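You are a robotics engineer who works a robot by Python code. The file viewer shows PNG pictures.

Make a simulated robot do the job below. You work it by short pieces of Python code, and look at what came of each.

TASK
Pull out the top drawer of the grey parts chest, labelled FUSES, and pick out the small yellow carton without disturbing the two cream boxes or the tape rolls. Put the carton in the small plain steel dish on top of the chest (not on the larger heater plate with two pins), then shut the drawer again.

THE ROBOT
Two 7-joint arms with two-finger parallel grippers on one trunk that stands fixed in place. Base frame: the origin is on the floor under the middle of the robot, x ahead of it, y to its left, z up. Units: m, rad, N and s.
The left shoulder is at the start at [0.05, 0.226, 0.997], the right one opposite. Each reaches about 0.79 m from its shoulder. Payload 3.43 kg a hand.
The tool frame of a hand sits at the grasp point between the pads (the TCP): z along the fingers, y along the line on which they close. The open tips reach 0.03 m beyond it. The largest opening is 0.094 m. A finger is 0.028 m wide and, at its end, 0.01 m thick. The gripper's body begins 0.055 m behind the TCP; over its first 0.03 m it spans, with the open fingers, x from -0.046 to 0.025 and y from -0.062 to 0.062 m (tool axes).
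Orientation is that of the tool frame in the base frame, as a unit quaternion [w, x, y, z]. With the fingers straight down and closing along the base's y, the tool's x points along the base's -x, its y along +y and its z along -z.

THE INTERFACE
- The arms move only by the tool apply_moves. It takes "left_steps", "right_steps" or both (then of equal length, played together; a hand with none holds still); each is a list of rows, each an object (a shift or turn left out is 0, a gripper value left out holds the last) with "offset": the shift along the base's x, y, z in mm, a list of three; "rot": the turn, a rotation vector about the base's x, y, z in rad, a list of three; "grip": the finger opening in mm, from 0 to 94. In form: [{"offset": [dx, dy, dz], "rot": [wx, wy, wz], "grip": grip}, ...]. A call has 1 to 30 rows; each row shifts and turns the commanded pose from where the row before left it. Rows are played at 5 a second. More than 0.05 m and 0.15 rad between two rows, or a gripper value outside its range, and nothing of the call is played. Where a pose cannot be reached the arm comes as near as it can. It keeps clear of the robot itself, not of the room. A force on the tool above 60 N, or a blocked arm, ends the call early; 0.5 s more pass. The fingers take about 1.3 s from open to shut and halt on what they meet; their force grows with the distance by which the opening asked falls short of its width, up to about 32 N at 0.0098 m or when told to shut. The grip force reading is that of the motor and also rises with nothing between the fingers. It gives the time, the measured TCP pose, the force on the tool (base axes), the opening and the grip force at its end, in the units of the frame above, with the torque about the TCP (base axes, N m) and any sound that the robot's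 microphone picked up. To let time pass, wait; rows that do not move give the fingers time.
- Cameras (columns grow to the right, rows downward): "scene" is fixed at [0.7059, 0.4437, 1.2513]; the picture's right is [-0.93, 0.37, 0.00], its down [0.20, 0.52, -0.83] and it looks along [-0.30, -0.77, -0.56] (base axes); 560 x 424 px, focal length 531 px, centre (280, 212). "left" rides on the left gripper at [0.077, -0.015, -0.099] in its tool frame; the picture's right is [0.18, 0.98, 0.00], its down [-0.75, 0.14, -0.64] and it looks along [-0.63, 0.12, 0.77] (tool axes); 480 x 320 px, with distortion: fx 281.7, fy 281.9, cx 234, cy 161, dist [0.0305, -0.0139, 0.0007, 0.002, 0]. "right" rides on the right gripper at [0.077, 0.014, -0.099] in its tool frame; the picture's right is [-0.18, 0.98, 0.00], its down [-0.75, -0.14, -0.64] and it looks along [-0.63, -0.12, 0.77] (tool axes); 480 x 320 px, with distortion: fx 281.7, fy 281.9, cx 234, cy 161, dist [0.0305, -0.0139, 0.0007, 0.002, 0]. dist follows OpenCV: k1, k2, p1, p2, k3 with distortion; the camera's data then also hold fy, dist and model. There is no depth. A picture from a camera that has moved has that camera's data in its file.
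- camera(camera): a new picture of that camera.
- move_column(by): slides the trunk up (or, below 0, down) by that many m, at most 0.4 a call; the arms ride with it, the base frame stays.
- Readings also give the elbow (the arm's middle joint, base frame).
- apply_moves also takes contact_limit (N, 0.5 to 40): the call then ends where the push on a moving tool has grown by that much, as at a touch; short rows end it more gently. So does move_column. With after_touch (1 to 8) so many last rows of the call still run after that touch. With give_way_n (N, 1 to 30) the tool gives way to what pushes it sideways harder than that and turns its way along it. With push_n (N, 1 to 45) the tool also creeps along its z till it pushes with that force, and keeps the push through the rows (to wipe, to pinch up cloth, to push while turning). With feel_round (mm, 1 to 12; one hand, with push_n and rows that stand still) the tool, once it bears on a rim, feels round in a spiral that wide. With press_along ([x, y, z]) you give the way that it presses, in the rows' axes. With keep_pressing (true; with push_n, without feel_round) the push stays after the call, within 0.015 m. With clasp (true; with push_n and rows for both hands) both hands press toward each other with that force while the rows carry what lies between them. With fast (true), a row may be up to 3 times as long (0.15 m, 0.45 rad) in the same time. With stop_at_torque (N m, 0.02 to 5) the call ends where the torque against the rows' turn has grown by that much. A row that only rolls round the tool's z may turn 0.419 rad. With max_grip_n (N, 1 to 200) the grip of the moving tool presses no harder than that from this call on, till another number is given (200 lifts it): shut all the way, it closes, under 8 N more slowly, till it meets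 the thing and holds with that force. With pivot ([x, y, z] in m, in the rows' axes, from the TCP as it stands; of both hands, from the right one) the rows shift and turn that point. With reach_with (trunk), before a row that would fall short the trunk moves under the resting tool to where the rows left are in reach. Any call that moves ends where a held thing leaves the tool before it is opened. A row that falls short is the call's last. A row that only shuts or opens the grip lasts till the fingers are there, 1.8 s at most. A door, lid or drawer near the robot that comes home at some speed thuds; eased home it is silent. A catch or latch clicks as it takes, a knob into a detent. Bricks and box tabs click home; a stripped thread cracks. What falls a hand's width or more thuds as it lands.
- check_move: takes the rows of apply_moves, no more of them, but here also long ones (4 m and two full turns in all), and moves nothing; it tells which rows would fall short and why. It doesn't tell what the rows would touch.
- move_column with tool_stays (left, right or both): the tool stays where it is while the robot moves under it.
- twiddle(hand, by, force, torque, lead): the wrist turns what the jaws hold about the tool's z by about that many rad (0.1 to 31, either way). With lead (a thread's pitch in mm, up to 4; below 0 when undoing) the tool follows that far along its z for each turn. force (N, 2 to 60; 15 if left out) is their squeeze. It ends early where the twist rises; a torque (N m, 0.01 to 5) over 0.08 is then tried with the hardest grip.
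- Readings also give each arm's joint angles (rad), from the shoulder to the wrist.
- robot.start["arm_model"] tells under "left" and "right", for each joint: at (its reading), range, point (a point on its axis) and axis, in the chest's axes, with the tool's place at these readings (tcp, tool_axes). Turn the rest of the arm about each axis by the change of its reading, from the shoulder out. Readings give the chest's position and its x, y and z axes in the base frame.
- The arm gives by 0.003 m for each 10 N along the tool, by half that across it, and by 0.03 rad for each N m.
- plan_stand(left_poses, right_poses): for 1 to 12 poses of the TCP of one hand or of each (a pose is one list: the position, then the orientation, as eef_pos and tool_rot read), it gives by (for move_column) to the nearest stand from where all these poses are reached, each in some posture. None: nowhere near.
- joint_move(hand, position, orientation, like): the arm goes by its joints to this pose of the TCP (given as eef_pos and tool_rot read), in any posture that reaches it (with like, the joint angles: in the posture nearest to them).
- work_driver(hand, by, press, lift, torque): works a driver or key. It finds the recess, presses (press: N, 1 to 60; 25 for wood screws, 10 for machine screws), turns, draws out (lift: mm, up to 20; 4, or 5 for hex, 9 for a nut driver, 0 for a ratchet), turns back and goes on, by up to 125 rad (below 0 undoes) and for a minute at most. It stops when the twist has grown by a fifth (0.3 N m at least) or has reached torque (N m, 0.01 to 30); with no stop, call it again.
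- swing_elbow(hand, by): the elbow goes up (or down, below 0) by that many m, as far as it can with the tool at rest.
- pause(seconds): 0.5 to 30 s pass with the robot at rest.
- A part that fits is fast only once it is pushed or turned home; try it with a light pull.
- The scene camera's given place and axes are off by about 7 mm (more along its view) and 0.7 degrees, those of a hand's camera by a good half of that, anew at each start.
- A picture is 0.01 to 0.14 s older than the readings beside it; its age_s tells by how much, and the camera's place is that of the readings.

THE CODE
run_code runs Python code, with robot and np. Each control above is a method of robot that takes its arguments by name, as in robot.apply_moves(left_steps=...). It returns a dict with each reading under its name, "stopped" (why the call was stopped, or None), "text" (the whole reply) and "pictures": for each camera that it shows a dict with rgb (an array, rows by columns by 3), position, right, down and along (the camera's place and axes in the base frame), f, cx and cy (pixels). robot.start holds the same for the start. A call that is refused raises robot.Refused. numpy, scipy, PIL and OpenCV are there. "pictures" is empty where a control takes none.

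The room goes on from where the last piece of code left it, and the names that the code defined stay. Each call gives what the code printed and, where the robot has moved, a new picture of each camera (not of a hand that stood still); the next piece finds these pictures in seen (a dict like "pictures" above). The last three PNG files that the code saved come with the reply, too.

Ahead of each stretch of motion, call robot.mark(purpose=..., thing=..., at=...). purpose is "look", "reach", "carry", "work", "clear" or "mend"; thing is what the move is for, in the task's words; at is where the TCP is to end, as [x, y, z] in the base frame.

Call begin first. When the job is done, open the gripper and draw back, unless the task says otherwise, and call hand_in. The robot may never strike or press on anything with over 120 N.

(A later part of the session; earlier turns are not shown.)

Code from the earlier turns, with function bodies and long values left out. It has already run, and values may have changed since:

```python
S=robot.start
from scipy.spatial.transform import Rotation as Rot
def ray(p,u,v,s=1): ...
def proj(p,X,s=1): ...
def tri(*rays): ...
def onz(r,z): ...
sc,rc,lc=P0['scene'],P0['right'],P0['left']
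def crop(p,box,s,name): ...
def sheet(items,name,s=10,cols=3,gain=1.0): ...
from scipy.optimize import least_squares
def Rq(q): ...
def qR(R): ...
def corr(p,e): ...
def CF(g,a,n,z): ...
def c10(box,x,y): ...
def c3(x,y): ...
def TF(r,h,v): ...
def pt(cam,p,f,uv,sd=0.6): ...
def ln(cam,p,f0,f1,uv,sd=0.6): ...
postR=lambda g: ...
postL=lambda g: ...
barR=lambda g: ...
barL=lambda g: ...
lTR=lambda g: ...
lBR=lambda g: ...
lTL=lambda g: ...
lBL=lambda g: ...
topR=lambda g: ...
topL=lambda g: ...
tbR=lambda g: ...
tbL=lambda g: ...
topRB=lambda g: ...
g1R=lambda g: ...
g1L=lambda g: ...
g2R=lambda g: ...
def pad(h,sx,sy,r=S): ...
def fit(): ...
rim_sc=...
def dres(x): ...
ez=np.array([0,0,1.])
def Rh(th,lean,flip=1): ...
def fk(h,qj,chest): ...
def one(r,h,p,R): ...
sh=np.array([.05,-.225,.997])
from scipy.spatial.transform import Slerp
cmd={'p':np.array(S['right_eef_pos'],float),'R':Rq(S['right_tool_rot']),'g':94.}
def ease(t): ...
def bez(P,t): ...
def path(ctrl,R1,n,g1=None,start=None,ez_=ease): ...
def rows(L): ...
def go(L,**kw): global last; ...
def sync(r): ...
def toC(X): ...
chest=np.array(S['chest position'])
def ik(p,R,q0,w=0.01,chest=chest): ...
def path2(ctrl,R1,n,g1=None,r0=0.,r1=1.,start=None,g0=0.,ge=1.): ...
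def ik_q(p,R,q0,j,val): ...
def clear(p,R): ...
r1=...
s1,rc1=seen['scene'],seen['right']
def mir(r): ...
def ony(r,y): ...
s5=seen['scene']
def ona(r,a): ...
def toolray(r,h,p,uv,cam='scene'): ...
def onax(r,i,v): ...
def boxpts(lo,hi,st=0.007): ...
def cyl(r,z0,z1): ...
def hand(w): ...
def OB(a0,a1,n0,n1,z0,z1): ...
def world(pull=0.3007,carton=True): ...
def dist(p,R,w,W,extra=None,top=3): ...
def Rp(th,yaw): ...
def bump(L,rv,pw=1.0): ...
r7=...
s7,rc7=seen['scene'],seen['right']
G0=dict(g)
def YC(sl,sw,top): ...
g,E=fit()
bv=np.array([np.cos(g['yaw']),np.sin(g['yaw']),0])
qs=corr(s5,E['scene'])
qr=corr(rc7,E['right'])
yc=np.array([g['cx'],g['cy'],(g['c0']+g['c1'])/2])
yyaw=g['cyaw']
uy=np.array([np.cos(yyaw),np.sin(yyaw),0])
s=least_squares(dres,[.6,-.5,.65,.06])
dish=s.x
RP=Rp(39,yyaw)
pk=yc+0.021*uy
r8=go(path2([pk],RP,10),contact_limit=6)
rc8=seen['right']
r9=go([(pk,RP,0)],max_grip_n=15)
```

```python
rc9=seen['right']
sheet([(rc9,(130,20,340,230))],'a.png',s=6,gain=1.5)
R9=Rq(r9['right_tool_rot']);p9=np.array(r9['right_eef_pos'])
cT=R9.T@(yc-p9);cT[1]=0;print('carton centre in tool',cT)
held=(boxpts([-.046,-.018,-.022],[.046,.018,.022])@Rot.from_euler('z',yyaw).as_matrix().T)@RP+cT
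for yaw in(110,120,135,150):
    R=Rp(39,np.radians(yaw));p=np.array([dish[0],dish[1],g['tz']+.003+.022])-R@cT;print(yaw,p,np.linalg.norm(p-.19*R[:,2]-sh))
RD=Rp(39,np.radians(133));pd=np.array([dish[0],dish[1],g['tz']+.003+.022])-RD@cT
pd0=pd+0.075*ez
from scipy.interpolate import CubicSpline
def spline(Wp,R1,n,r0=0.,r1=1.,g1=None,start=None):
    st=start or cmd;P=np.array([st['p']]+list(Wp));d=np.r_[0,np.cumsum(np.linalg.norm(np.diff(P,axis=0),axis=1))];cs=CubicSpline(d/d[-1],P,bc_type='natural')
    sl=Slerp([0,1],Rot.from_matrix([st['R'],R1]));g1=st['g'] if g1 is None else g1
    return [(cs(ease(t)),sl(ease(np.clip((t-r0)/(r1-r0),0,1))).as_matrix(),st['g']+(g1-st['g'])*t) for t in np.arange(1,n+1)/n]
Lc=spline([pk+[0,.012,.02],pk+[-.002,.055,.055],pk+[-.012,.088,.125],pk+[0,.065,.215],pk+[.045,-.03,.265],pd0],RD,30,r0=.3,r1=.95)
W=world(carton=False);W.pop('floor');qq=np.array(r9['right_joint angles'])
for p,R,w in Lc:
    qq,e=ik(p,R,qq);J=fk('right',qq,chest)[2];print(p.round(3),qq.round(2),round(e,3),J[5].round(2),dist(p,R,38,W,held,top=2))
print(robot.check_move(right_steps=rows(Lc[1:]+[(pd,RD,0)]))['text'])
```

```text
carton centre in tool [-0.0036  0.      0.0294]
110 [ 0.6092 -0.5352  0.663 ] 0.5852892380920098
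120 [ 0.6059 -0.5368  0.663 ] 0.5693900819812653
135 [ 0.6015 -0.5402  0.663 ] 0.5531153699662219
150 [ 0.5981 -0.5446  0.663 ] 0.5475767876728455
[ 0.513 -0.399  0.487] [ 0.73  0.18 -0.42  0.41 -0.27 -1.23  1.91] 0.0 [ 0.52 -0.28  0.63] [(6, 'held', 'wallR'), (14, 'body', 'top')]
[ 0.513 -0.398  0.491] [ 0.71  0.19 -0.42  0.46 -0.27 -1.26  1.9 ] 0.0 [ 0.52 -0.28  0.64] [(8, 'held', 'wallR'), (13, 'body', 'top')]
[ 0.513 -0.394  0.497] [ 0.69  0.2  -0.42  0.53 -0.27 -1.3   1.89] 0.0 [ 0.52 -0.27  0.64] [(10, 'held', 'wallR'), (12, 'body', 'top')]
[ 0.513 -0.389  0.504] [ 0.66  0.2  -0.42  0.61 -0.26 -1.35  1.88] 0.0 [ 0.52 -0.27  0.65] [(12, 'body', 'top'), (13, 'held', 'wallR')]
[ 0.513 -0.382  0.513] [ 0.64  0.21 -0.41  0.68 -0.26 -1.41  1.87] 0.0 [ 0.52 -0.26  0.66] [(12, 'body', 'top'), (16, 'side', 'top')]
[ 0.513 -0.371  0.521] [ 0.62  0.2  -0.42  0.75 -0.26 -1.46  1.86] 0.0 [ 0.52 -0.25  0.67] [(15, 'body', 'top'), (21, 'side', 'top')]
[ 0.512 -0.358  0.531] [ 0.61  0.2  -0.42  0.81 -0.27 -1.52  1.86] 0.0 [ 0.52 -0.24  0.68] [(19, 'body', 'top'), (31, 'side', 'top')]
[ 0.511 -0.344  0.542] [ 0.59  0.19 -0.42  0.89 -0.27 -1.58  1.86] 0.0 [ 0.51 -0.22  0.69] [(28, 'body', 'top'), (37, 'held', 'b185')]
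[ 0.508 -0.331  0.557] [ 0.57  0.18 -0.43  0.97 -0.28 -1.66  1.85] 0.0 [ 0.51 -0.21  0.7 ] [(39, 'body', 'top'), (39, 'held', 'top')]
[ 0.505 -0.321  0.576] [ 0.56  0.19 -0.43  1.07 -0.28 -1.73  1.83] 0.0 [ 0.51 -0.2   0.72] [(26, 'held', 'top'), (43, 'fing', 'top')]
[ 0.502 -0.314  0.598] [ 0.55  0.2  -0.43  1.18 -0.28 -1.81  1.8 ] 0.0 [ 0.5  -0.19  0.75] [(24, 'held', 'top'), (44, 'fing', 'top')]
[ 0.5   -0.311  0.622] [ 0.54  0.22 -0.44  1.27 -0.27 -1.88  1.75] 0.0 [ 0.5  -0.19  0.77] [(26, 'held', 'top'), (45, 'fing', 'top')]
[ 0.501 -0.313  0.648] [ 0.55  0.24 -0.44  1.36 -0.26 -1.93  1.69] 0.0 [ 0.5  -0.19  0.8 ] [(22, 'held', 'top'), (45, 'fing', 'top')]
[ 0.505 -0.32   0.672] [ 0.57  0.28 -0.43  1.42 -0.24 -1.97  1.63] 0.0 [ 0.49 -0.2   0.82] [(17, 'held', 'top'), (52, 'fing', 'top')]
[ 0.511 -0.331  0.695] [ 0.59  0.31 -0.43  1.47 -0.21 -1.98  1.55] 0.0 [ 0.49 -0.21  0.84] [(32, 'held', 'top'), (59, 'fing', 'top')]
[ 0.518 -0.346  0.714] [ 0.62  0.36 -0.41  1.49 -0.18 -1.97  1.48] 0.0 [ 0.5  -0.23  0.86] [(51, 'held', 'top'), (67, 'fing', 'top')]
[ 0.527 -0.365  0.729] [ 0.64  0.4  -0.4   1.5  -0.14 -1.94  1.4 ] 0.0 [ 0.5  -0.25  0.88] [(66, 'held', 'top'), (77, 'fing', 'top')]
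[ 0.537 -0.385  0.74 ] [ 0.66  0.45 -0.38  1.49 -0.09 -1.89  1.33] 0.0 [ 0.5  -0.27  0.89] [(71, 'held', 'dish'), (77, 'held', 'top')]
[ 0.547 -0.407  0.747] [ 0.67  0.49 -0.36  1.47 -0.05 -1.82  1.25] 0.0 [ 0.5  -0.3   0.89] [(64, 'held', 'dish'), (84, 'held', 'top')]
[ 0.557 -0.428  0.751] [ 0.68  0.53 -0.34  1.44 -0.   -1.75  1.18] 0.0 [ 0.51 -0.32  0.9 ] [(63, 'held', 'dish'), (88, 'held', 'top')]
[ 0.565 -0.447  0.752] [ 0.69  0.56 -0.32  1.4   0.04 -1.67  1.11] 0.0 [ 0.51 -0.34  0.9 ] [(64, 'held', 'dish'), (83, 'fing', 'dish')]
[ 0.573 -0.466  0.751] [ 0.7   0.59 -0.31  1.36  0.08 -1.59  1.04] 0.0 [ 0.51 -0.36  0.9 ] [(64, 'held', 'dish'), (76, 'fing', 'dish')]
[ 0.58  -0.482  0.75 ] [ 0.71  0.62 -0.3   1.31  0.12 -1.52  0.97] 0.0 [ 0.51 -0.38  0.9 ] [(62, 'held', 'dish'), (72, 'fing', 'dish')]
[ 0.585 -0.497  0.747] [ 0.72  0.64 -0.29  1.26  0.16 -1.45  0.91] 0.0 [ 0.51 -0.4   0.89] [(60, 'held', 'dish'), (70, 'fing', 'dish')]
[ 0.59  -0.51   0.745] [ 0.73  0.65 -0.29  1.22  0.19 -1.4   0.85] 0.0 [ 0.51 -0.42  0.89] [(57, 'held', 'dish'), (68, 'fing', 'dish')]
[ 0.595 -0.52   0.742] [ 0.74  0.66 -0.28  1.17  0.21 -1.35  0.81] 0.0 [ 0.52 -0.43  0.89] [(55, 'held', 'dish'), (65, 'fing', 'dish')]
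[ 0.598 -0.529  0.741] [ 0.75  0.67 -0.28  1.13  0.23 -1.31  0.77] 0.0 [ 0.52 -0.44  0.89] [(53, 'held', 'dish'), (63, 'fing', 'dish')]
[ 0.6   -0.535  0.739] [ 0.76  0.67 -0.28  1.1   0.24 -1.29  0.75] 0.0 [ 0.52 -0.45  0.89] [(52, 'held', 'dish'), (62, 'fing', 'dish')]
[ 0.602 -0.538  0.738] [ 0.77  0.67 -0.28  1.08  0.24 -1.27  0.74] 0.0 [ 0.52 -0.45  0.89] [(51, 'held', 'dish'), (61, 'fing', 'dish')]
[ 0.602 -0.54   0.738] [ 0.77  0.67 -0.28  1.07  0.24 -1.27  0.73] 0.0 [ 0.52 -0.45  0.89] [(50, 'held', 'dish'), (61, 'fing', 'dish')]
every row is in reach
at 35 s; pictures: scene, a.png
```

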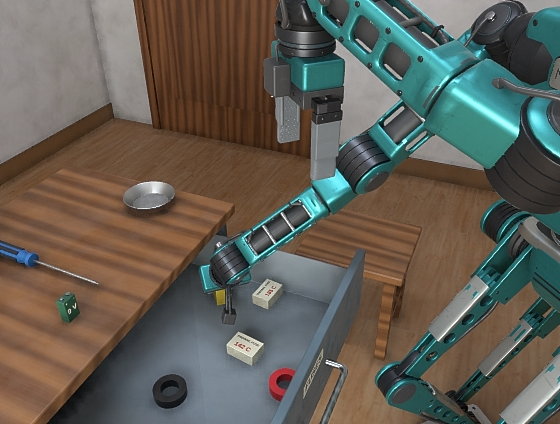

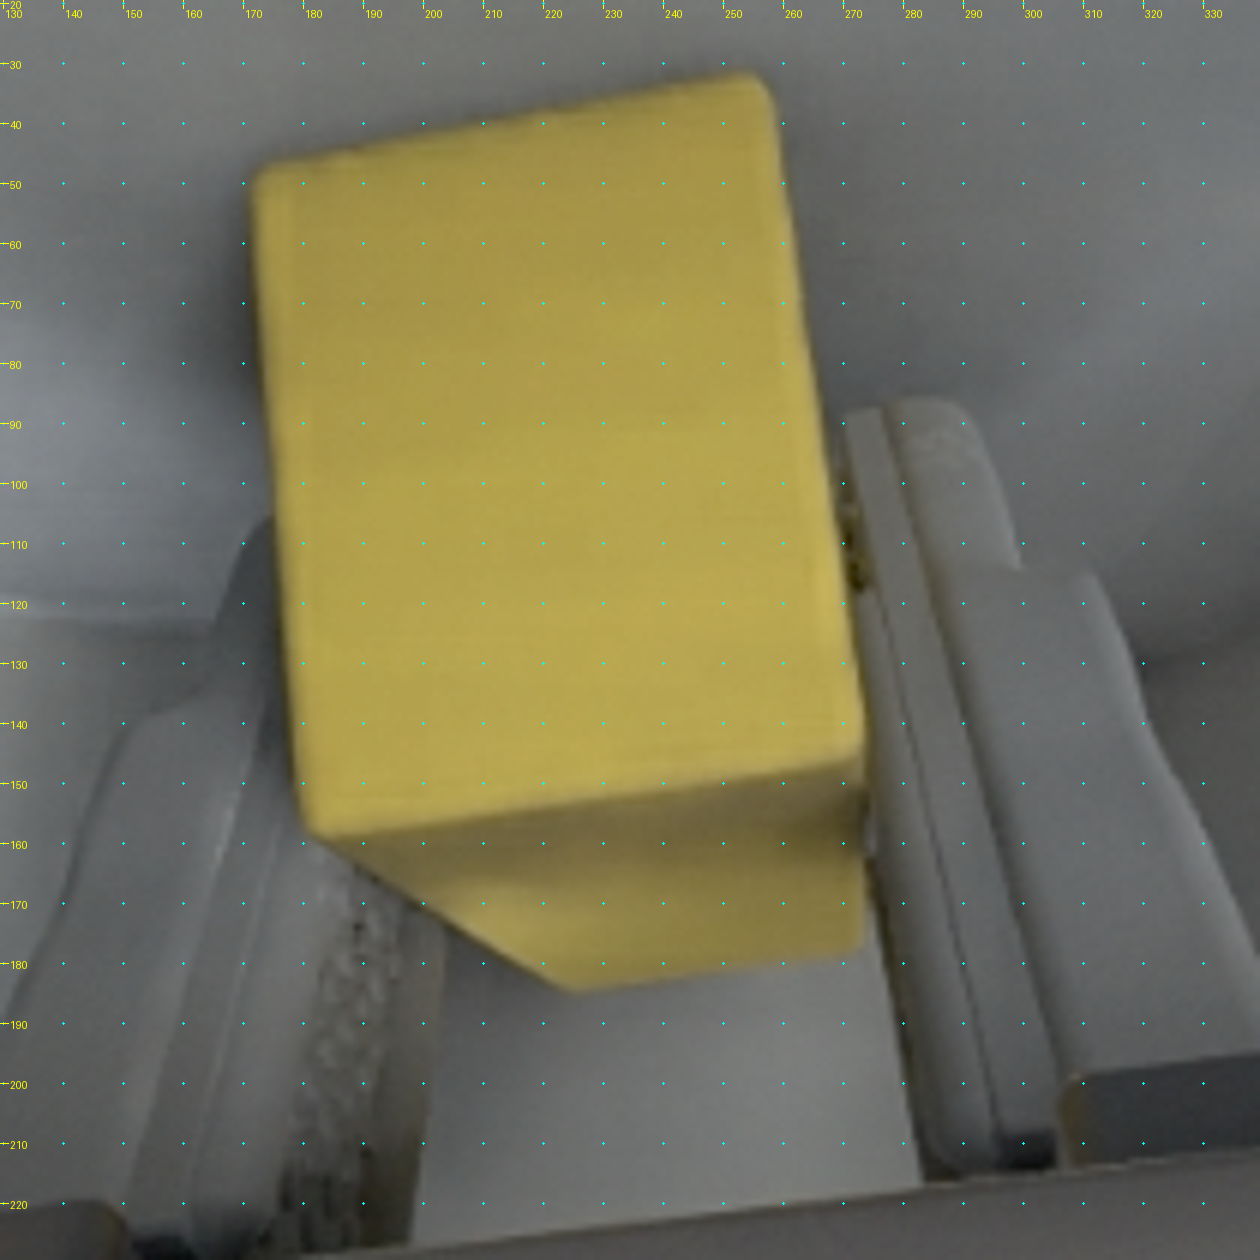

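```python
robot.mark(purpose='carry',thing='small yellow carton',at=[float(v) for v in pd])
L=spline([pk+[0,.013,.019],pk+[-.002,.052,.05]],RP,7)
print(min(dist(p,R,38,W,held,top=1) for p,R,_ in L[1:]))
r10=go(L)
```

```text
[(11, 'held', 'wallR')]
stopped: None
clock: 37.3
right_eef_pos: [0.5114, -0.3484, 0.5363]
right_tool_rot: [0.232, 0.679, 0.654, -0.242]
right_force: [0.4, 0.6, 0.1]
right_ft_torque: [0.04, 0.01, -0.01]
right_opening: 0.038
right_finger_force: 15.2
right_joint angles: [0.606, 0.201, -0.461, 0.85, -0.239, -1.559, 1.883]
right_elbow: [0.2359, -0.2764, 0.7631]
right joints allow a turn about the tool's z of: [1.222, -5.236]
trunk travel left (down, up): [-0.025, 0.241]
chest position: [0.0002, 0.0006, 0.9972]
chest axes: [[1.0, 0.0, -0.0001], [0.0, 1.0, 0.0001], [0.0001, -0.0001, 1.0]]
err mm [ 0.6559 -0.3998  0.3   ] rot [-0.0026  0.0016 -0.0019]
at 37 s; pictures: scene, right
```

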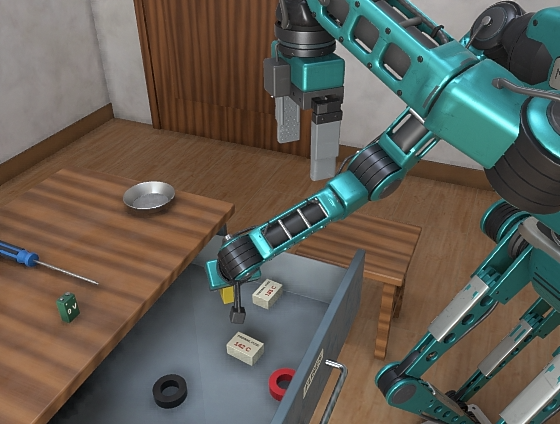

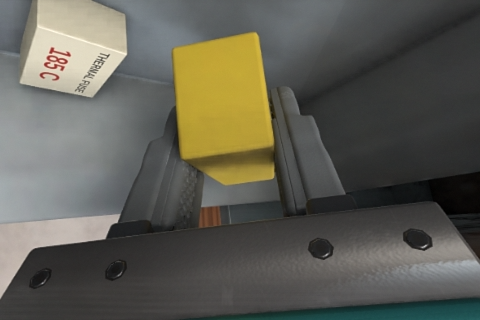

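```python
ud=np.array([np.cos(np.radians(133)),np.sin(np.radians(133)),0])
pd0=pd+0.055*ez+0.012*ud
Lc=spline([pk+[-.016,.086,.115],pk+[-.008,.07,.205],pk+[.04,-.03,.255],pd0],RD,22,r0=.15,r1=.9)
print([dist(p,R,38,W,held,top=1)[0] for p,R,_ in Lc])
c=robot.check_move(right_steps=rows(Lc+[(pd,RD,0)]));print(c['text'])
if 'every row is in reach' in c['text'] and min(dist(p,R,38,W,held,top=1)[0][0] for p,R,_ in Lc)>18:
    robot.mark(purpose='carry',thing='small yellow carton',at=[float(v) for v in pd])
    r11=go(Lc)
```

```text
[(27, 'body', 'top'), (30, 'body', 'top'), (36, 'body', 'top'), (35, 'held', 'top'), (26, 'held', 'top'), (25, 'held', 'top'), (27, 'held', 'top'), (24, 'held', 'top'), (17, 'held', 'top'), (32, 'held', 'top'), (52, 'held', 'top'), (66, 'held', 'top'), (59, 'held', 'dish'), (54, 'held', 'dish'), (53, 'held', 'dish'), (49, 'held', 'dish'), (45, 'held', 'dish'), (40, 'held', 'dish'), (36, 'held', 'dish'), (33, 'held', 'dish'), (31, 'held', 'dish'), (30, 'held', 'dish')]
every row is in reach
at 37 s; pictures: scene
```

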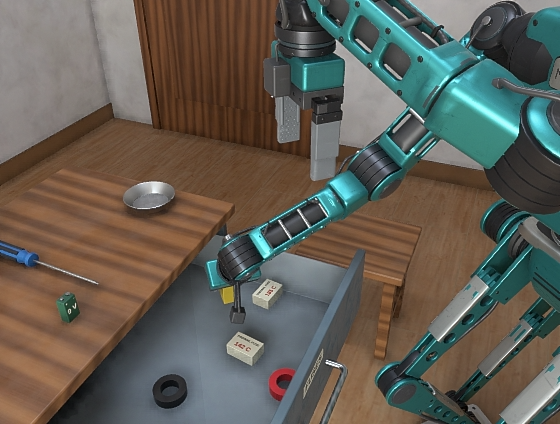

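```python
Lc=spline([pk+[-.026,.086,.115],pk+[-.022,.068,.205],pk+[.035,-.035,.253],pd0],RD,22,r0=.15,r1=.9)
print([dist(p,R,38,W,held,top=1)[0][0] for p,R,_ in Lc])
c=robot.check_move(right_steps=rows(Lc+[(pd,RD,0)]));print(c['text'])
if 'every row is in reach' in c['text'] and min(dist(p,R,38,W,held,top=1)[0][0] for p,R,_ in Lc)>18:
    robot.mark(purpose='carry',thing='small yellow carton',at=[float(v) for v in pd])
    r11=go(Lc)
```

```text
[27, 31, 37, 37, 31, 31, 35, 33, 25, 33, 51, 65, 59, 52, 51, 48, 44, 39, 36, 33, 31, 30]
every row is in reach
stopped: None
clock: 42.0
right_eef_pos: [0.594, -0.5314, 0.7161]
right_tool_rot: [0.308, 0.376, 0.863, -0.135]
right_force: [0.7, 0.0, -0.1]
right_ft_torque: [0.03, -0.02, -0.02]
right_opening: 0.038
right_finger_force: 14.9
right_joint angles: [0.716, 0.682, -0.316, 1.117, 0.248, -1.246, 0.801]
right_elbow: [0.2223, -0.4107, 0.8292]
right joints allow a turn about the tool's z of: [3.142, -4.189]
trunk travel left (down, up): [-0.025, 0.241]
chest position: [0.0001, 0.0005, 0.9972]
chest axes: [[1.0, 0.0, -0.0001], [0.0, 1.0, 0.0001], [0.0001, -0.0001, 1.0]]
err mm [ 0.1773 -0.5285 -1.865 ] rot [-0.005  -0.0028 -0.002 ]
at 42 s; pictures: scene, right
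```

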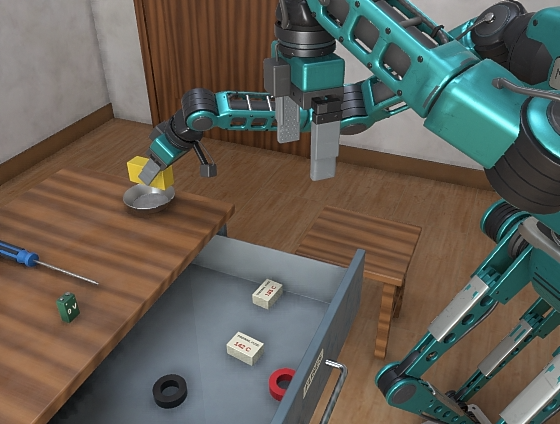

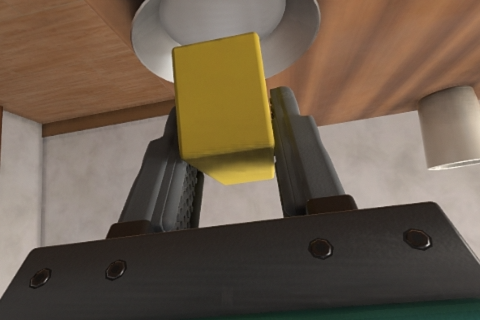

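```python
s11,rc11=seen['scene'],seen['right']
sheet([(rc11,(120,0,330,100))],'a.png',s=7,gain=1.2)
sheet([(s11,(110,140,200,225))],'b.png',s=12,gain=1.2)
R11=Rq(r11['right_tool_rot']);p11=np.array(r11['right_eef_pos'])
for k in[(1,1,1),(1,-1,1),(-1,-1,1),(-1,1,1),(1,1,0),(1,-1,0),(-1,1,0)]:
    X=p11+R11@(R9.T@(YC(*k)(g)-yc)+cT);print(k,proj(qs,X),proj(corr(rc11,E['right']),X))
```

```text
(1, 1, 1) [161.1791 172.6242] [269.4961 140.6845]
(1, -1, 1) [171.0107 165.0687] [173.8461 155.3193]
(-1, -1, 1) [135.161  156.2672] [222.2647 182.5265]
(-1, 1, 1) [124.7997 163.395 ] [272.922  175.5863]
(1, 1, 0) [164.0803 191.2533] [252.7039  25.6059]
(1, -1, 0) [173.6272 183.445 ] [164.9936  43.6486]
(-1, 1, 0) [128.4217 181.6844] [263.6053 112.228 ]
at 42 s; pictures: a.png, b.png
```

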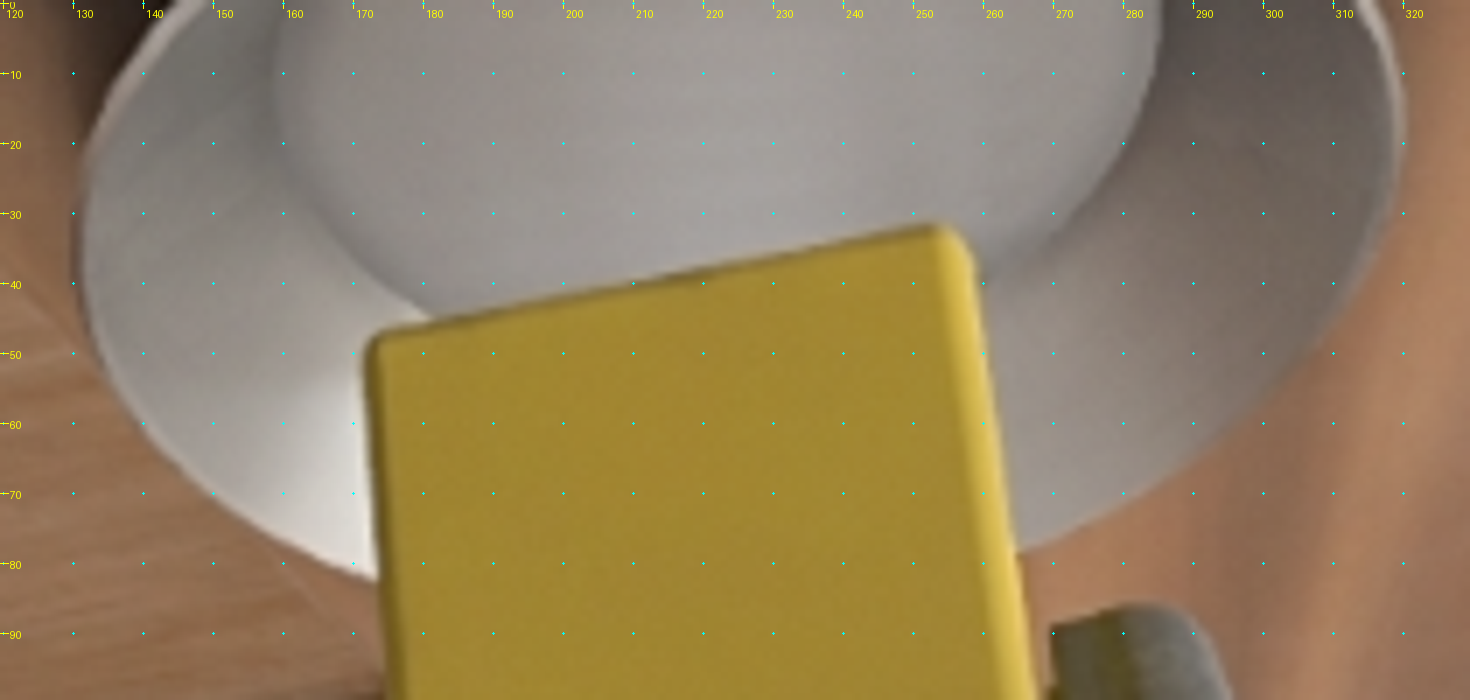

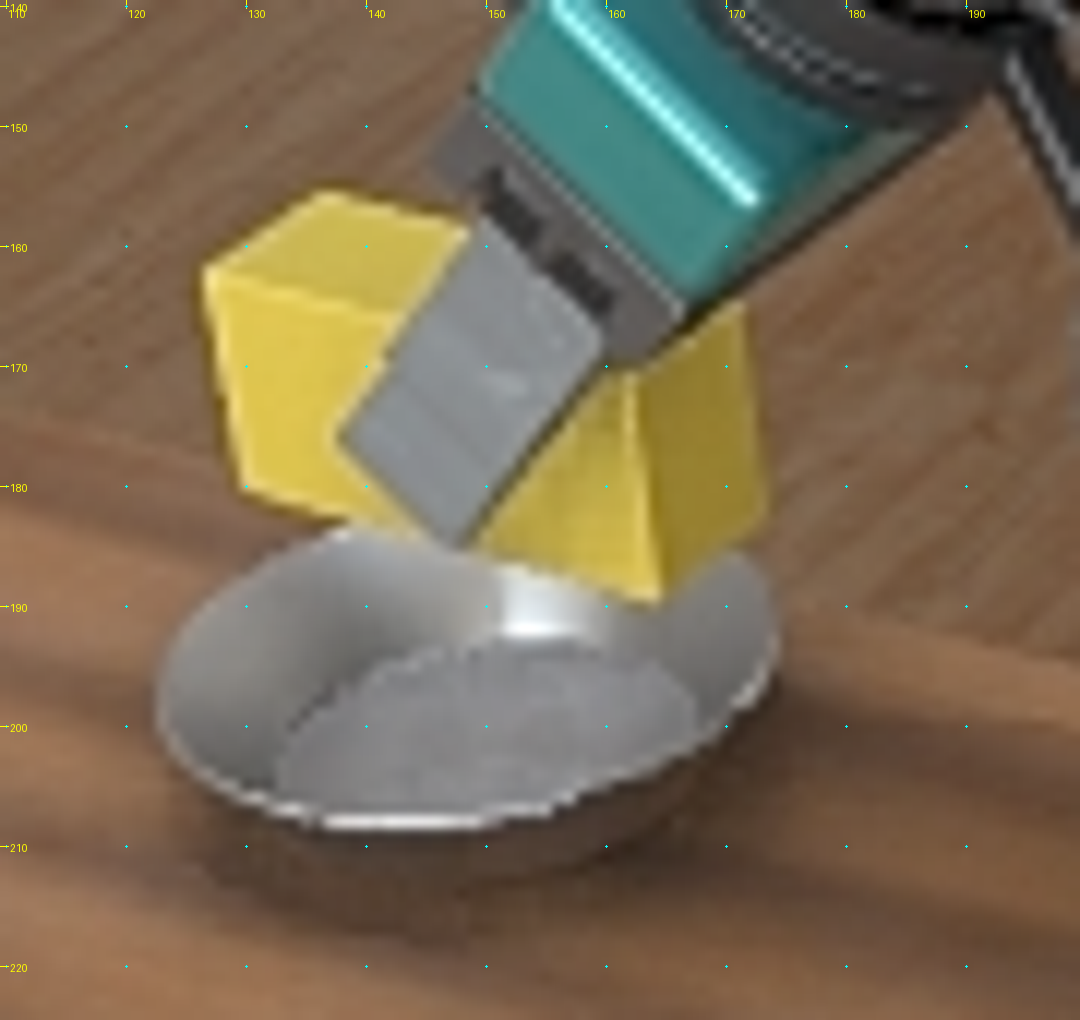

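```python
for r,p in[(S,rc),(r1,rc1),(r7,rc7),(r8,rc8),(r9,rc9),(r11,rc11)]:
    R=Rq(r['right_tool_rot']);print(R.T@(p['position']-r['right_eef_pos']),R.T@p['along'])
qr=corr(rc11,E['right'])
rim11=[(144.5,0),(136,11),(131,25),(130.5,38),(134,53),(142,64.5),(155,75),(172,82.5),(267,78.3),(282,71),(296,60.5),(309,47),(317.5,32),(320.5,17),(316.5,0)]
flo11=[(158,10),(160,21),(166,32),(178,43),(265,38),(274,30),(282,18),(285.5,3)]
obs_r={(1,1,1):(274.3,145.5),(1,-1,1):(179,160),(-1,-1,1):(224,185.5),(-1,1,1):(274,178.3),(1,1,0):(257.5,30.3),(1,-1,0):(170.5,47.3)}
obs_s={(-1,1,1):(126.2,161.8),(-1,-1,1):(136.5,155),(1,-1,1):(171.5,164),(1,1,0):(164.7,190),(1,-1,0):(174,182.3),(-1,1,0):(129.5,180.3)}
def corner(x,k): return x[:3]+Rot.from_rotvec(x[3:6]).as_matrix()@(Rot.from_euler('z',133,degrees=True).as_matrix()@np.array([k[0]*x[6],-k[1]*x[7],(2*k[2]-1)*x[8]]))
c11=p11+R11@cT
def res(x):
    q2=corr(qs,np.r_[x[15:18],0,0,0]);r=list(x[15:18]/.004)+list((x[:3]-c11)/.002)+list(x[3:6]/.01)+list((x[6:9]-[g['cl'],g['cw'],.022])/.001)
    for k,uv in obs_r.items(): r+=list((proj(qr,corner(x,k))-uv)/.8)
    for k,uv in obs_s.items(): r+=list((proj(q2,corner(x,k))-uv)/.4)
    for cam,L,sd in[(q2,rim_sc,.001),(qr,rim11,.0005)]:
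        for uv in L: r.append((np.linalg.norm(onz(ray(cam,*uv),x[11])[:2]-x[9:11])-x[12])/sd)
    for cam,L,sd in[(q2,[(132.5,203),(139,196),(152,192.5),(163,194),(167.5,199)],.002),(qr,flo11,.001)]:
        for uv in L: r.append((np.linalg.norm(onz(ray(cam,*uv),x[13])[:2]-x[9:11])-x[14])/sd)
    return np.array(r)
s=least_squares(res,np.r_[c11,0,0,0,g['cl'],g['cw'],.022,dish,.62,.04,0,0,0],x_scale=.01);x=s.x
print('carton',x[:3],c11,'rot',x[3:6],'half',x[6:9],'rim',x[9:13],'floor',x[13:15],x[15:],np.sqrt(np.mean(s.fun**2)))
print('shift needed',x[9:11]-x[:2],'planned',(pd-pd0)[:2])
```

```text
[ 0.0748  0.0138 -0.0992] [-0.6312 -0.1201  0.7663]
[ 0.0769  0.0125 -0.0971] [-0.6316 -0.1179  0.7663]
[ 0.0782  0.015  -0.0985] [-0.6327 -0.1176  0.7654]
[ 0.0777  0.0144 -0.099 ] [-0.6317 -0.1179  0.7662]
[ 0.0776  0.0146 -0.0989] [-0.6315 -0.1184  0.7662]
[ 0.0758  0.0147 -0.1   ] [-0.6308 -0.119   0.7668]
carton [ 0.6098 -0.5467  0.6973] [ 0.6085 -0.5471  0.6957] rot [-0.0025 -0.005  -0.0063] half [0.0449 0.0168 0.0221] rim [ 0.6199 -0.5593  0.6387  0.0557] floor [0.6186 0.0387] [-0.0032  0.0018 -0.0004] 0.6196057279640176
shift needed [ 0.0101 -0.0126] planned [ 0.0082 -0.0088]
at 42 s; pictures: none, as the robot has not moved
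```

```python
sft=np.array([0.0098,-0.012,0]);pA=cmd['p'].copy()
pd=pA+sft-0.057*ez
robot.mark(purpose='carry',thing='small yellow carton',at=[float(v) for v in pd+0.01*ez])
Ld=path2([pA+sft-0.008*ez,pA+sft-0.02*ez,pA+sft-0.04*ez,pd],RD,18)
r12=go(Ld,contact_limit=3)
print((np.array(r12['right_eef_pos'])-p11)*1000)
```

```text
stopped: stopped in row 14 (right hand): the force on the tool changed by as much as was asked; the commanded pose now lies on the row's line, as far along as the tool got
clock: 45.3
right_eef_pos: [0.6038, -0.5446, 0.6792]
right_tool_rot: [0.31, 0.376, 0.863, -0.135]
right_force: [-0.1, -0.1, 0.5]
right_ft_torque: [-0.04, 0.0, -0.01]
right_opening: 0.038
right_finger_force: 14.8
right_joint angles: [0.747, 0.634, -0.332, 0.929, 0.22, -1.096, 0.78]
right_elbow: [0.2311, -0.3988, 0.8283]
right joints allow a turn about the tool's z of: [2.967, -4.189]
trunk travel left (down, up): [-0.025, 0.242]
chest position: [0.0001, 0.0006, 0.9972]
chest axes: [[1.0, 0.0, 0.0001], [0.0, 1.0, -0.0001], [-0.0001, 0.0001, 1.0]]
stopped in row 14 (right hand): the force on the tool changed by as much as was asked; the commanded pose now lies on the row's line, as far along as the tool got
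err mm [ 0.1773 -1.7285 18.235 ] rot [-0.0065 -0.0062 -0.0014]
[  9.8 -13.2 -36.9]
at 45 s; pictures: scene, right
```

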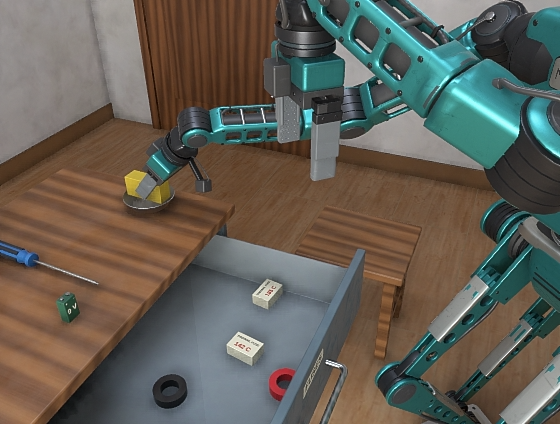

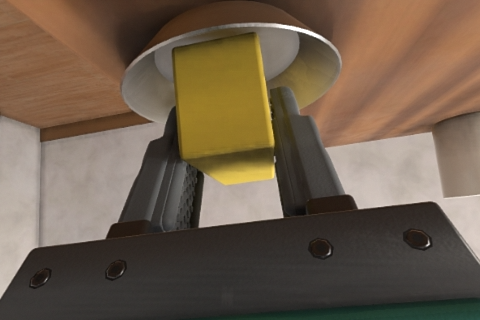

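```python
s12,rc12=seen['scene'],seen['right']
print([round((p[2]-pA[2])*1000,1) for p,_,_ in Ld])
print('cam moved',(rc12['position']-rc11['position'])*1000)
sheet([(rc12,(110,0,350,140))],'a.png',s=6,gain=1.2)
sheet([(s12,(110,150,200,225))],'b.png',s=12,gain=1.2)
```

```text
[np.float64(-0.2), np.float64(-1.0), np.float64(-2.3), np.float64(-4.1), np.float64(-6.6), np.float64(-9.7), np.float64(-13.5), np.float64(-18.0), np.float64(-23.1), np.float64(-28.5), np.float64(-34.1), np.float64(-39.5), np.float64(-44.5), np.float64(-48.9), np.float64(-52.4), np.float64(-54.9), np.float64(-56.5), np.float64(-57.0)]
cam moved [  8.9 -11.1 -38.1]
at 45 s; pictures: a.png, b.png
```

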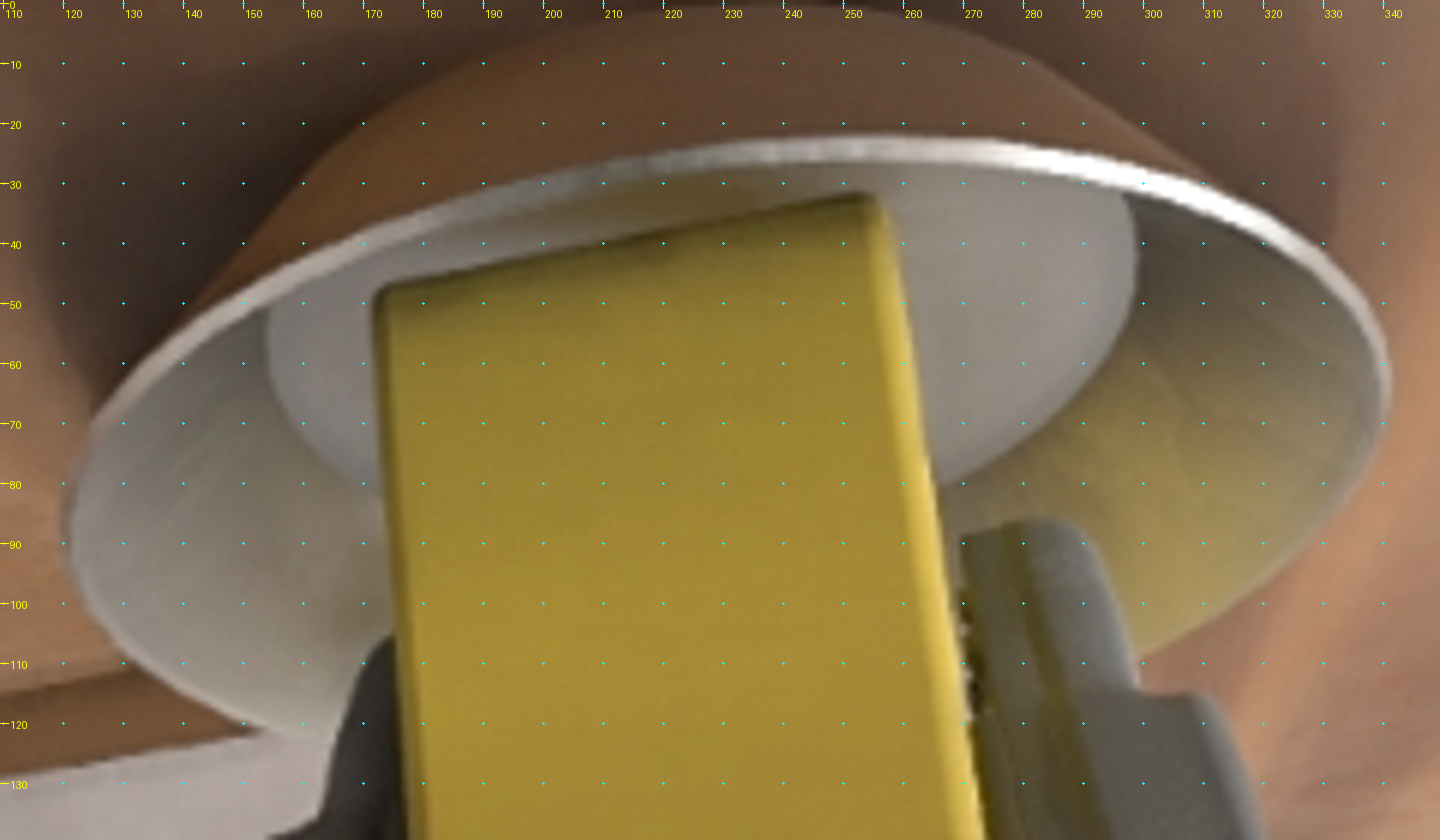

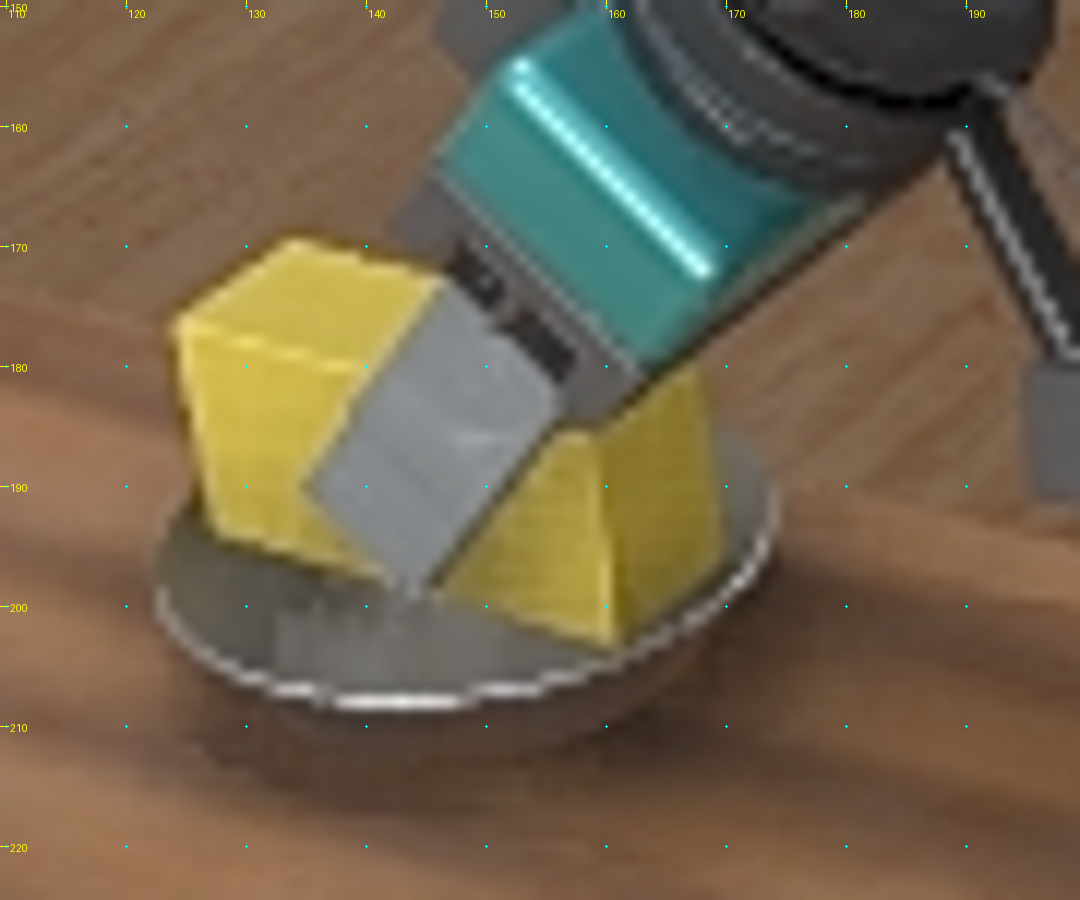

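```python
qr2=corr(rc12,E['right'])
rim12=[(120,88),(124.5,69.5),(140,52.3),(160,40.5),(180,33),(200,27.2),(220,23.6),(250,21.6),(280,22.7),(300,26.3),(320,34.5),(335,46),(341.5,62),(336,81),(320,97),(302,108),(160,123.5),(145,118.5),(131,110.5),(123,100)]
flo12=[(154,55),(157,68),(168,80),(270,78.5),(288,65),(297,52),(299,40)]
obs_s2={(-1,1,1):(123.7,176),(-1,-1,1):(133.7,169),(1,1,0):(161,203.8),(1,-1,0):(170.3,196),(-1,1,0):(127.2,194)}
dcam=rc12['position']-rc11['position']
def res2(x):
    r=list(res(x[:18]));q2=corr(qs,np.r_[x[15:18],0,0,0]);x2=x.copy();x2[:3]+=x[18:21]
    r+=list((x[18:21]-dcam)/.001)
    for k,uv in obs_r.items(): r+=list((proj(qr2,corner(x2,k))-uv)/.8)
    for k,uv in obs_s2.items(): r+=list((proj(q2,corner(x2,k))-uv)/.4)
    for uv in rim12: r.append((np.linalg.norm(onz(ray(qr2,*uv),x[11])[:2]-x[9:11])-x[12])/.0005)
    for uv in flo12: r.append((np.linalg.norm(onz(ray(qr2,*uv),x[13])[:2]-x[9:11])-x[14])/.001)
    return np.array(r)
s=least_squares(res2,np.r_[x,dcam],x_scale=.01);y=s.x;y2=y.copy();y2[:3]+=y[18:21]
print('carton',y2[:3],'rot',y[3:6],'half',y[6:9],'rim',y[9:13],'floor',y[13:15],y[15:],np.sqrt(np.mean(s.fun**2)))
for k in[(1,1,0),(1,-1,0),(-1,1,0),(-1,-1,0)]:
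    X=corner(y2,k);print(k,'radius',np.linalg.norm(X[:2]-y[9:11]).round(4),'z under rim',(y[11]-X[2]).round(4))
print('offset along',(y2[:2]-y[9:11])@ud[:2],'across',(y2[:2]-y[9:11])@RD[:2,1])
```

```text
carton [ 0.6183 -0.5576  0.6596] rot [-0.0043 -0.0052 -0.0071] half [0.0447 0.0167 0.022 ] rim [ 0.6186 -0.5578  0.6397  0.0555] floor [0.6198 0.0383] [-0.0025  0.0014  0.0015  0.0093 -0.0117 -0.0381] 0.7516407201306067
(1, 1, 0) radius 0.0479 z under rim 0.0024
(1, -1, 0) radius 0.048 z under rim 0.0024
(-1, 1, 0) radius 0.0475 z under rim 0.0018
(-1, -1, 0) radius 0.0475 z under rim 0.0018
offset along 0.0004045113336554579 across -6.029479426121319e-05
at 45 s; pictures: none, as the robot has not moved
```

```python
r13=robot.pause(seconds=1.0)
print('\n'.join(l for l in r13['text'].split('\n') if not l.startswith('left_')))
```

```text
clock: 46.3
right_eef_pos: [0.6038, -0.5446, 0.6792]
right_tool_rot: [0.309, 0.377, 0.863, -0.136]
right_force: [1.0, 0.1, 0.1]
right_mean force: [0.08, 0.11, 0.39]
right_ft_torque: [0.0, 0.03, 0.0]
right_opening: 0.038
right_finger_force: 15.3
right_joint angles: [0.747, 0.634, -0.332, 0.929, 0.22, -1.098, 0.78]
right_elbow: [0.2311, -0.3988, 0.8283]
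trunk travel left (down, up): [-0.025, 0.242]
chest position: [0.0001, 0.0006, 0.9972]
chest axes: [[1.0, 0.0, 0.0], [0.0, 1.0, 0.0], [0.0, 0.0, 1.0]]
at 46 s; pictures: scene
```

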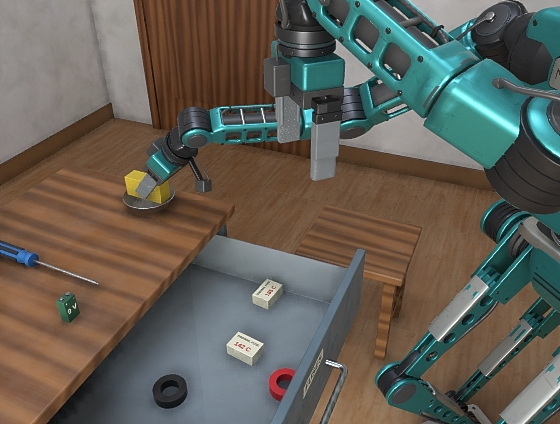

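```python
cmd['p']=np.array(r13['right_eef_pos']);cmd['R']=RD
F0=cmd['p']+RD@cT-0.0447*ud-0.022*ez;fT=RD.T@(F0-cmd['p'])
Le=[]
for t,lift in[(.1,.0005),(.25,.001),(.42,.0015),(.6,.0015),(.78,.0015),(.92,.0015),(1,.001),(1,0),(1,-.001),(1,-.002),(1,-.003),(1,-.004),(1,-.005)]:
    ph=np.degrees(np.arcsin((0.009*t+min(0.009*t,.0035))/.0894));R=Rp(39-ph,np.radians(133))
    Le.append((F0+t*(.0076*ud-.009*ez)+lift*ez-R@fT,R,0))
print([((p-cmd['p'])*1000).round(1) for p,_,_ in Le])
robot.mark(purpose='carry',thing='small yellow carton',at=[float(v) for v in Le[7][0]])
r14=go(Le,contact_limit=2.5);RE=Le[-1][1]
print((np.array(r14['right_eef_pos'])-r13['right_eef_pos'])*1000)
s14=robot.camera(camera='scene')['pictures']['scene'];rc14=robot.camera(camera='right')['pictures']['right']
sheet([(rc14,(110,0,350,200))],'a.png',s=5,gain=1.2)
sheet([(s14,(110,150,200,225))],'b.png',s=12,gain=1.2)
```

```text
[array([ 0.1, -0.1,  0.9]), array([ 0.2, -0.2,  2. ]), array([ 0.3, -0.4,  3. ]), array([ 0. , -0. ,  2.5]), array([-0.3,  0.3,  1.9]), array([-0.6,  0.6,  1.5]), array([-0.7,  0.7,  0.8]), array([-0.7,  0.7, -0.2]), array([-0.7,  0.7, -1.2]), array([-0.7,  0.7, -2.2]), array([-0.7,  0.7, -3.2]), array([-0.7,  0.7, -4.2]), array([-0.7,  0.7, -5.2])]
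stopped: stopped in row 10 (right hand): the force on the tool changed by as much as was asked; the commanded pose now lies on the row's line, as far along as the tool got
clock: 48.9
right_eef_pos: [0.6038, -0.5432, 0.68]
right_tool_rot: [0.246, 0.383, 0.884, -0.107]
right_force: [0.1, -0.3, 0.2]
right_ft_torque: [0.05, -0.01, 0.02]
right_opening: 0.038
right_finger_force: 15.1
right_joint angles: [0.848, 0.611, -0.318, 0.798, 0.316, -1.175, 0.656]
right_elbow: [0.2526, -0.396, 0.8451]
right joints allow a turn about the tool's z of: [2.793, -3.84]
trunk travel left (down, up): [-0.025, 0.242]
chest position: [0.0001, 0.0006, 0.9972]
chest axes: [[1.0, 0.0, 0.0], [0.0, 1.0, 0.0], [0.0, 0.0, 1.0]]
stopped in row 10 (right hand): the force on the tool changed by as much as was asked; the commanded pose now lies on the row's line, as far along as the tool got
err mm [0.6841 0.6664 5.9934] rot [-0.0025 -0.0013  0.0024]
[0.  1.4 0.8]
at 49 s; pictures: scene, right, a.png, b.png
```

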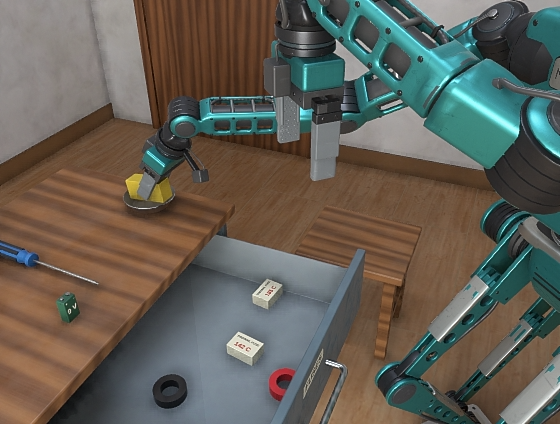

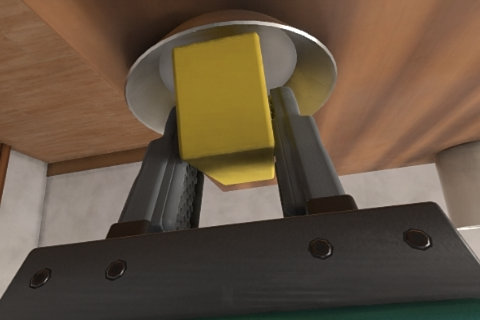

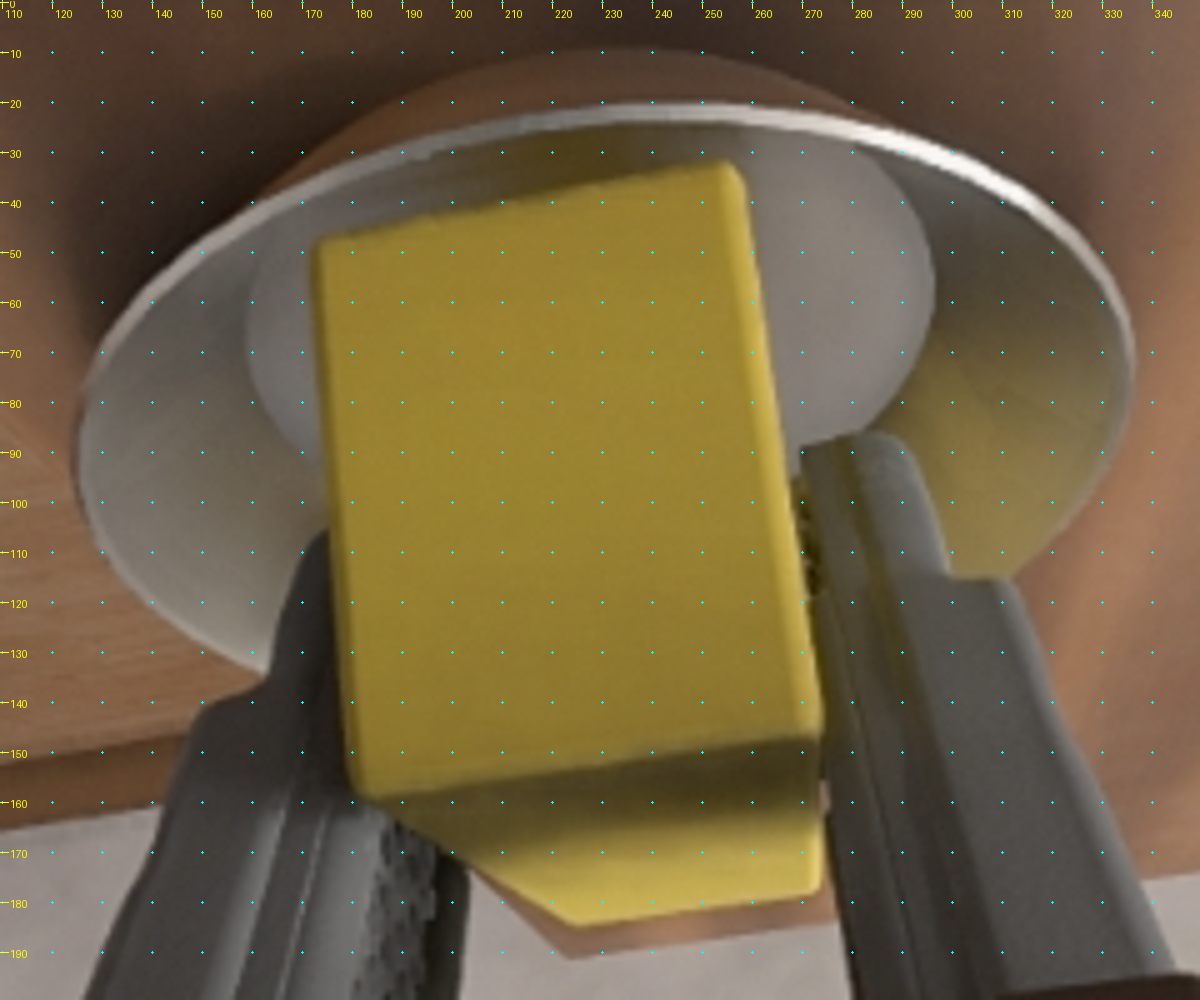

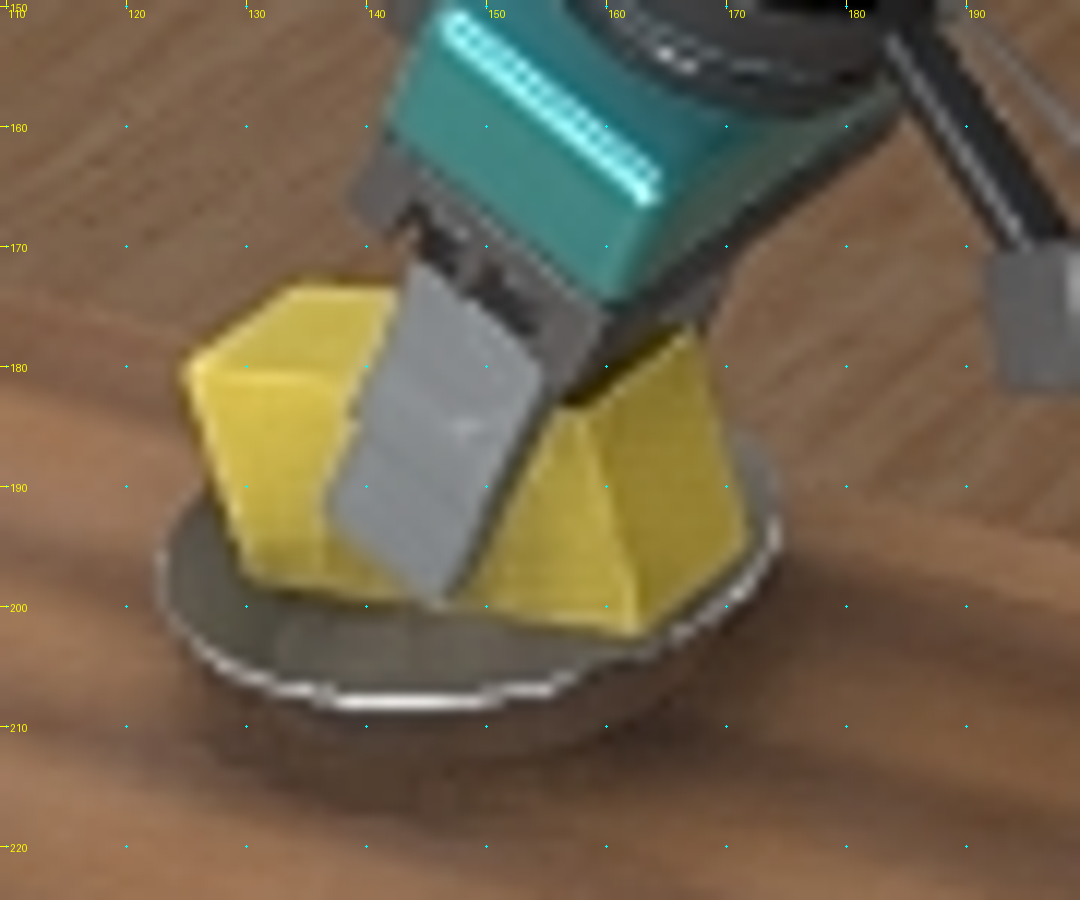

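```python
cmd['p']=np.array(r14['right_eef_pos']);cmd['R']=RE
pu=cmd['p']+0.05*ud+0.055*ez
robot.mark(purpose='clear',thing='small yellow carton',at=[float(v) for v in pu])
r15=go([(cmd['p'].copy(),RE,54)]+path2([pu],RE,6,54,start={'p':cmd['p'].copy(),'R':RE,'g':54}))
s15=robot.camera(camera='scene')['pictures']['scene'];rc15=robot.camera(camera='right')['pictures']['right']
sheet([(s15,(110,150,200,225))],'b.png',s=12,gain=1.2)
```

```text
stopped: None
clock: 50.8
right_eef_pos: [0.5701, -0.5063, 0.7352]
right_tool_rot: [0.247, 0.383, 0.884, -0.107]
right_force: [0.1, -0.1, 1.0]
right_ft_torque: [-0.02, 0.01, 0.03]
right_opening: 0.0535
right_finger_force: 0.0
right_joint angles: [0.695, 0.698, -0.258, 1.253, 0.349, -1.468, 0.766]
right_elbow: [0.2172, -0.4157, 0.8294]
right joints allow a turn about the tool's z of: [3.142, -4.189]
trunk travel left (down, up): [-0.025, 0.242]
chest position: [0.0001, 0.0006, 0.9972]
chest axes: [[1.0, 0.0, 0.0001], [0.0, 1.0, 0.0], [-0.0001, 0.0, 1.0]]
err mm [0.3999 0.3323 0.2   ] rot [-0.0033 -0.0031  0.0026]
at 51 s; pictures: scene, right, b.png
```

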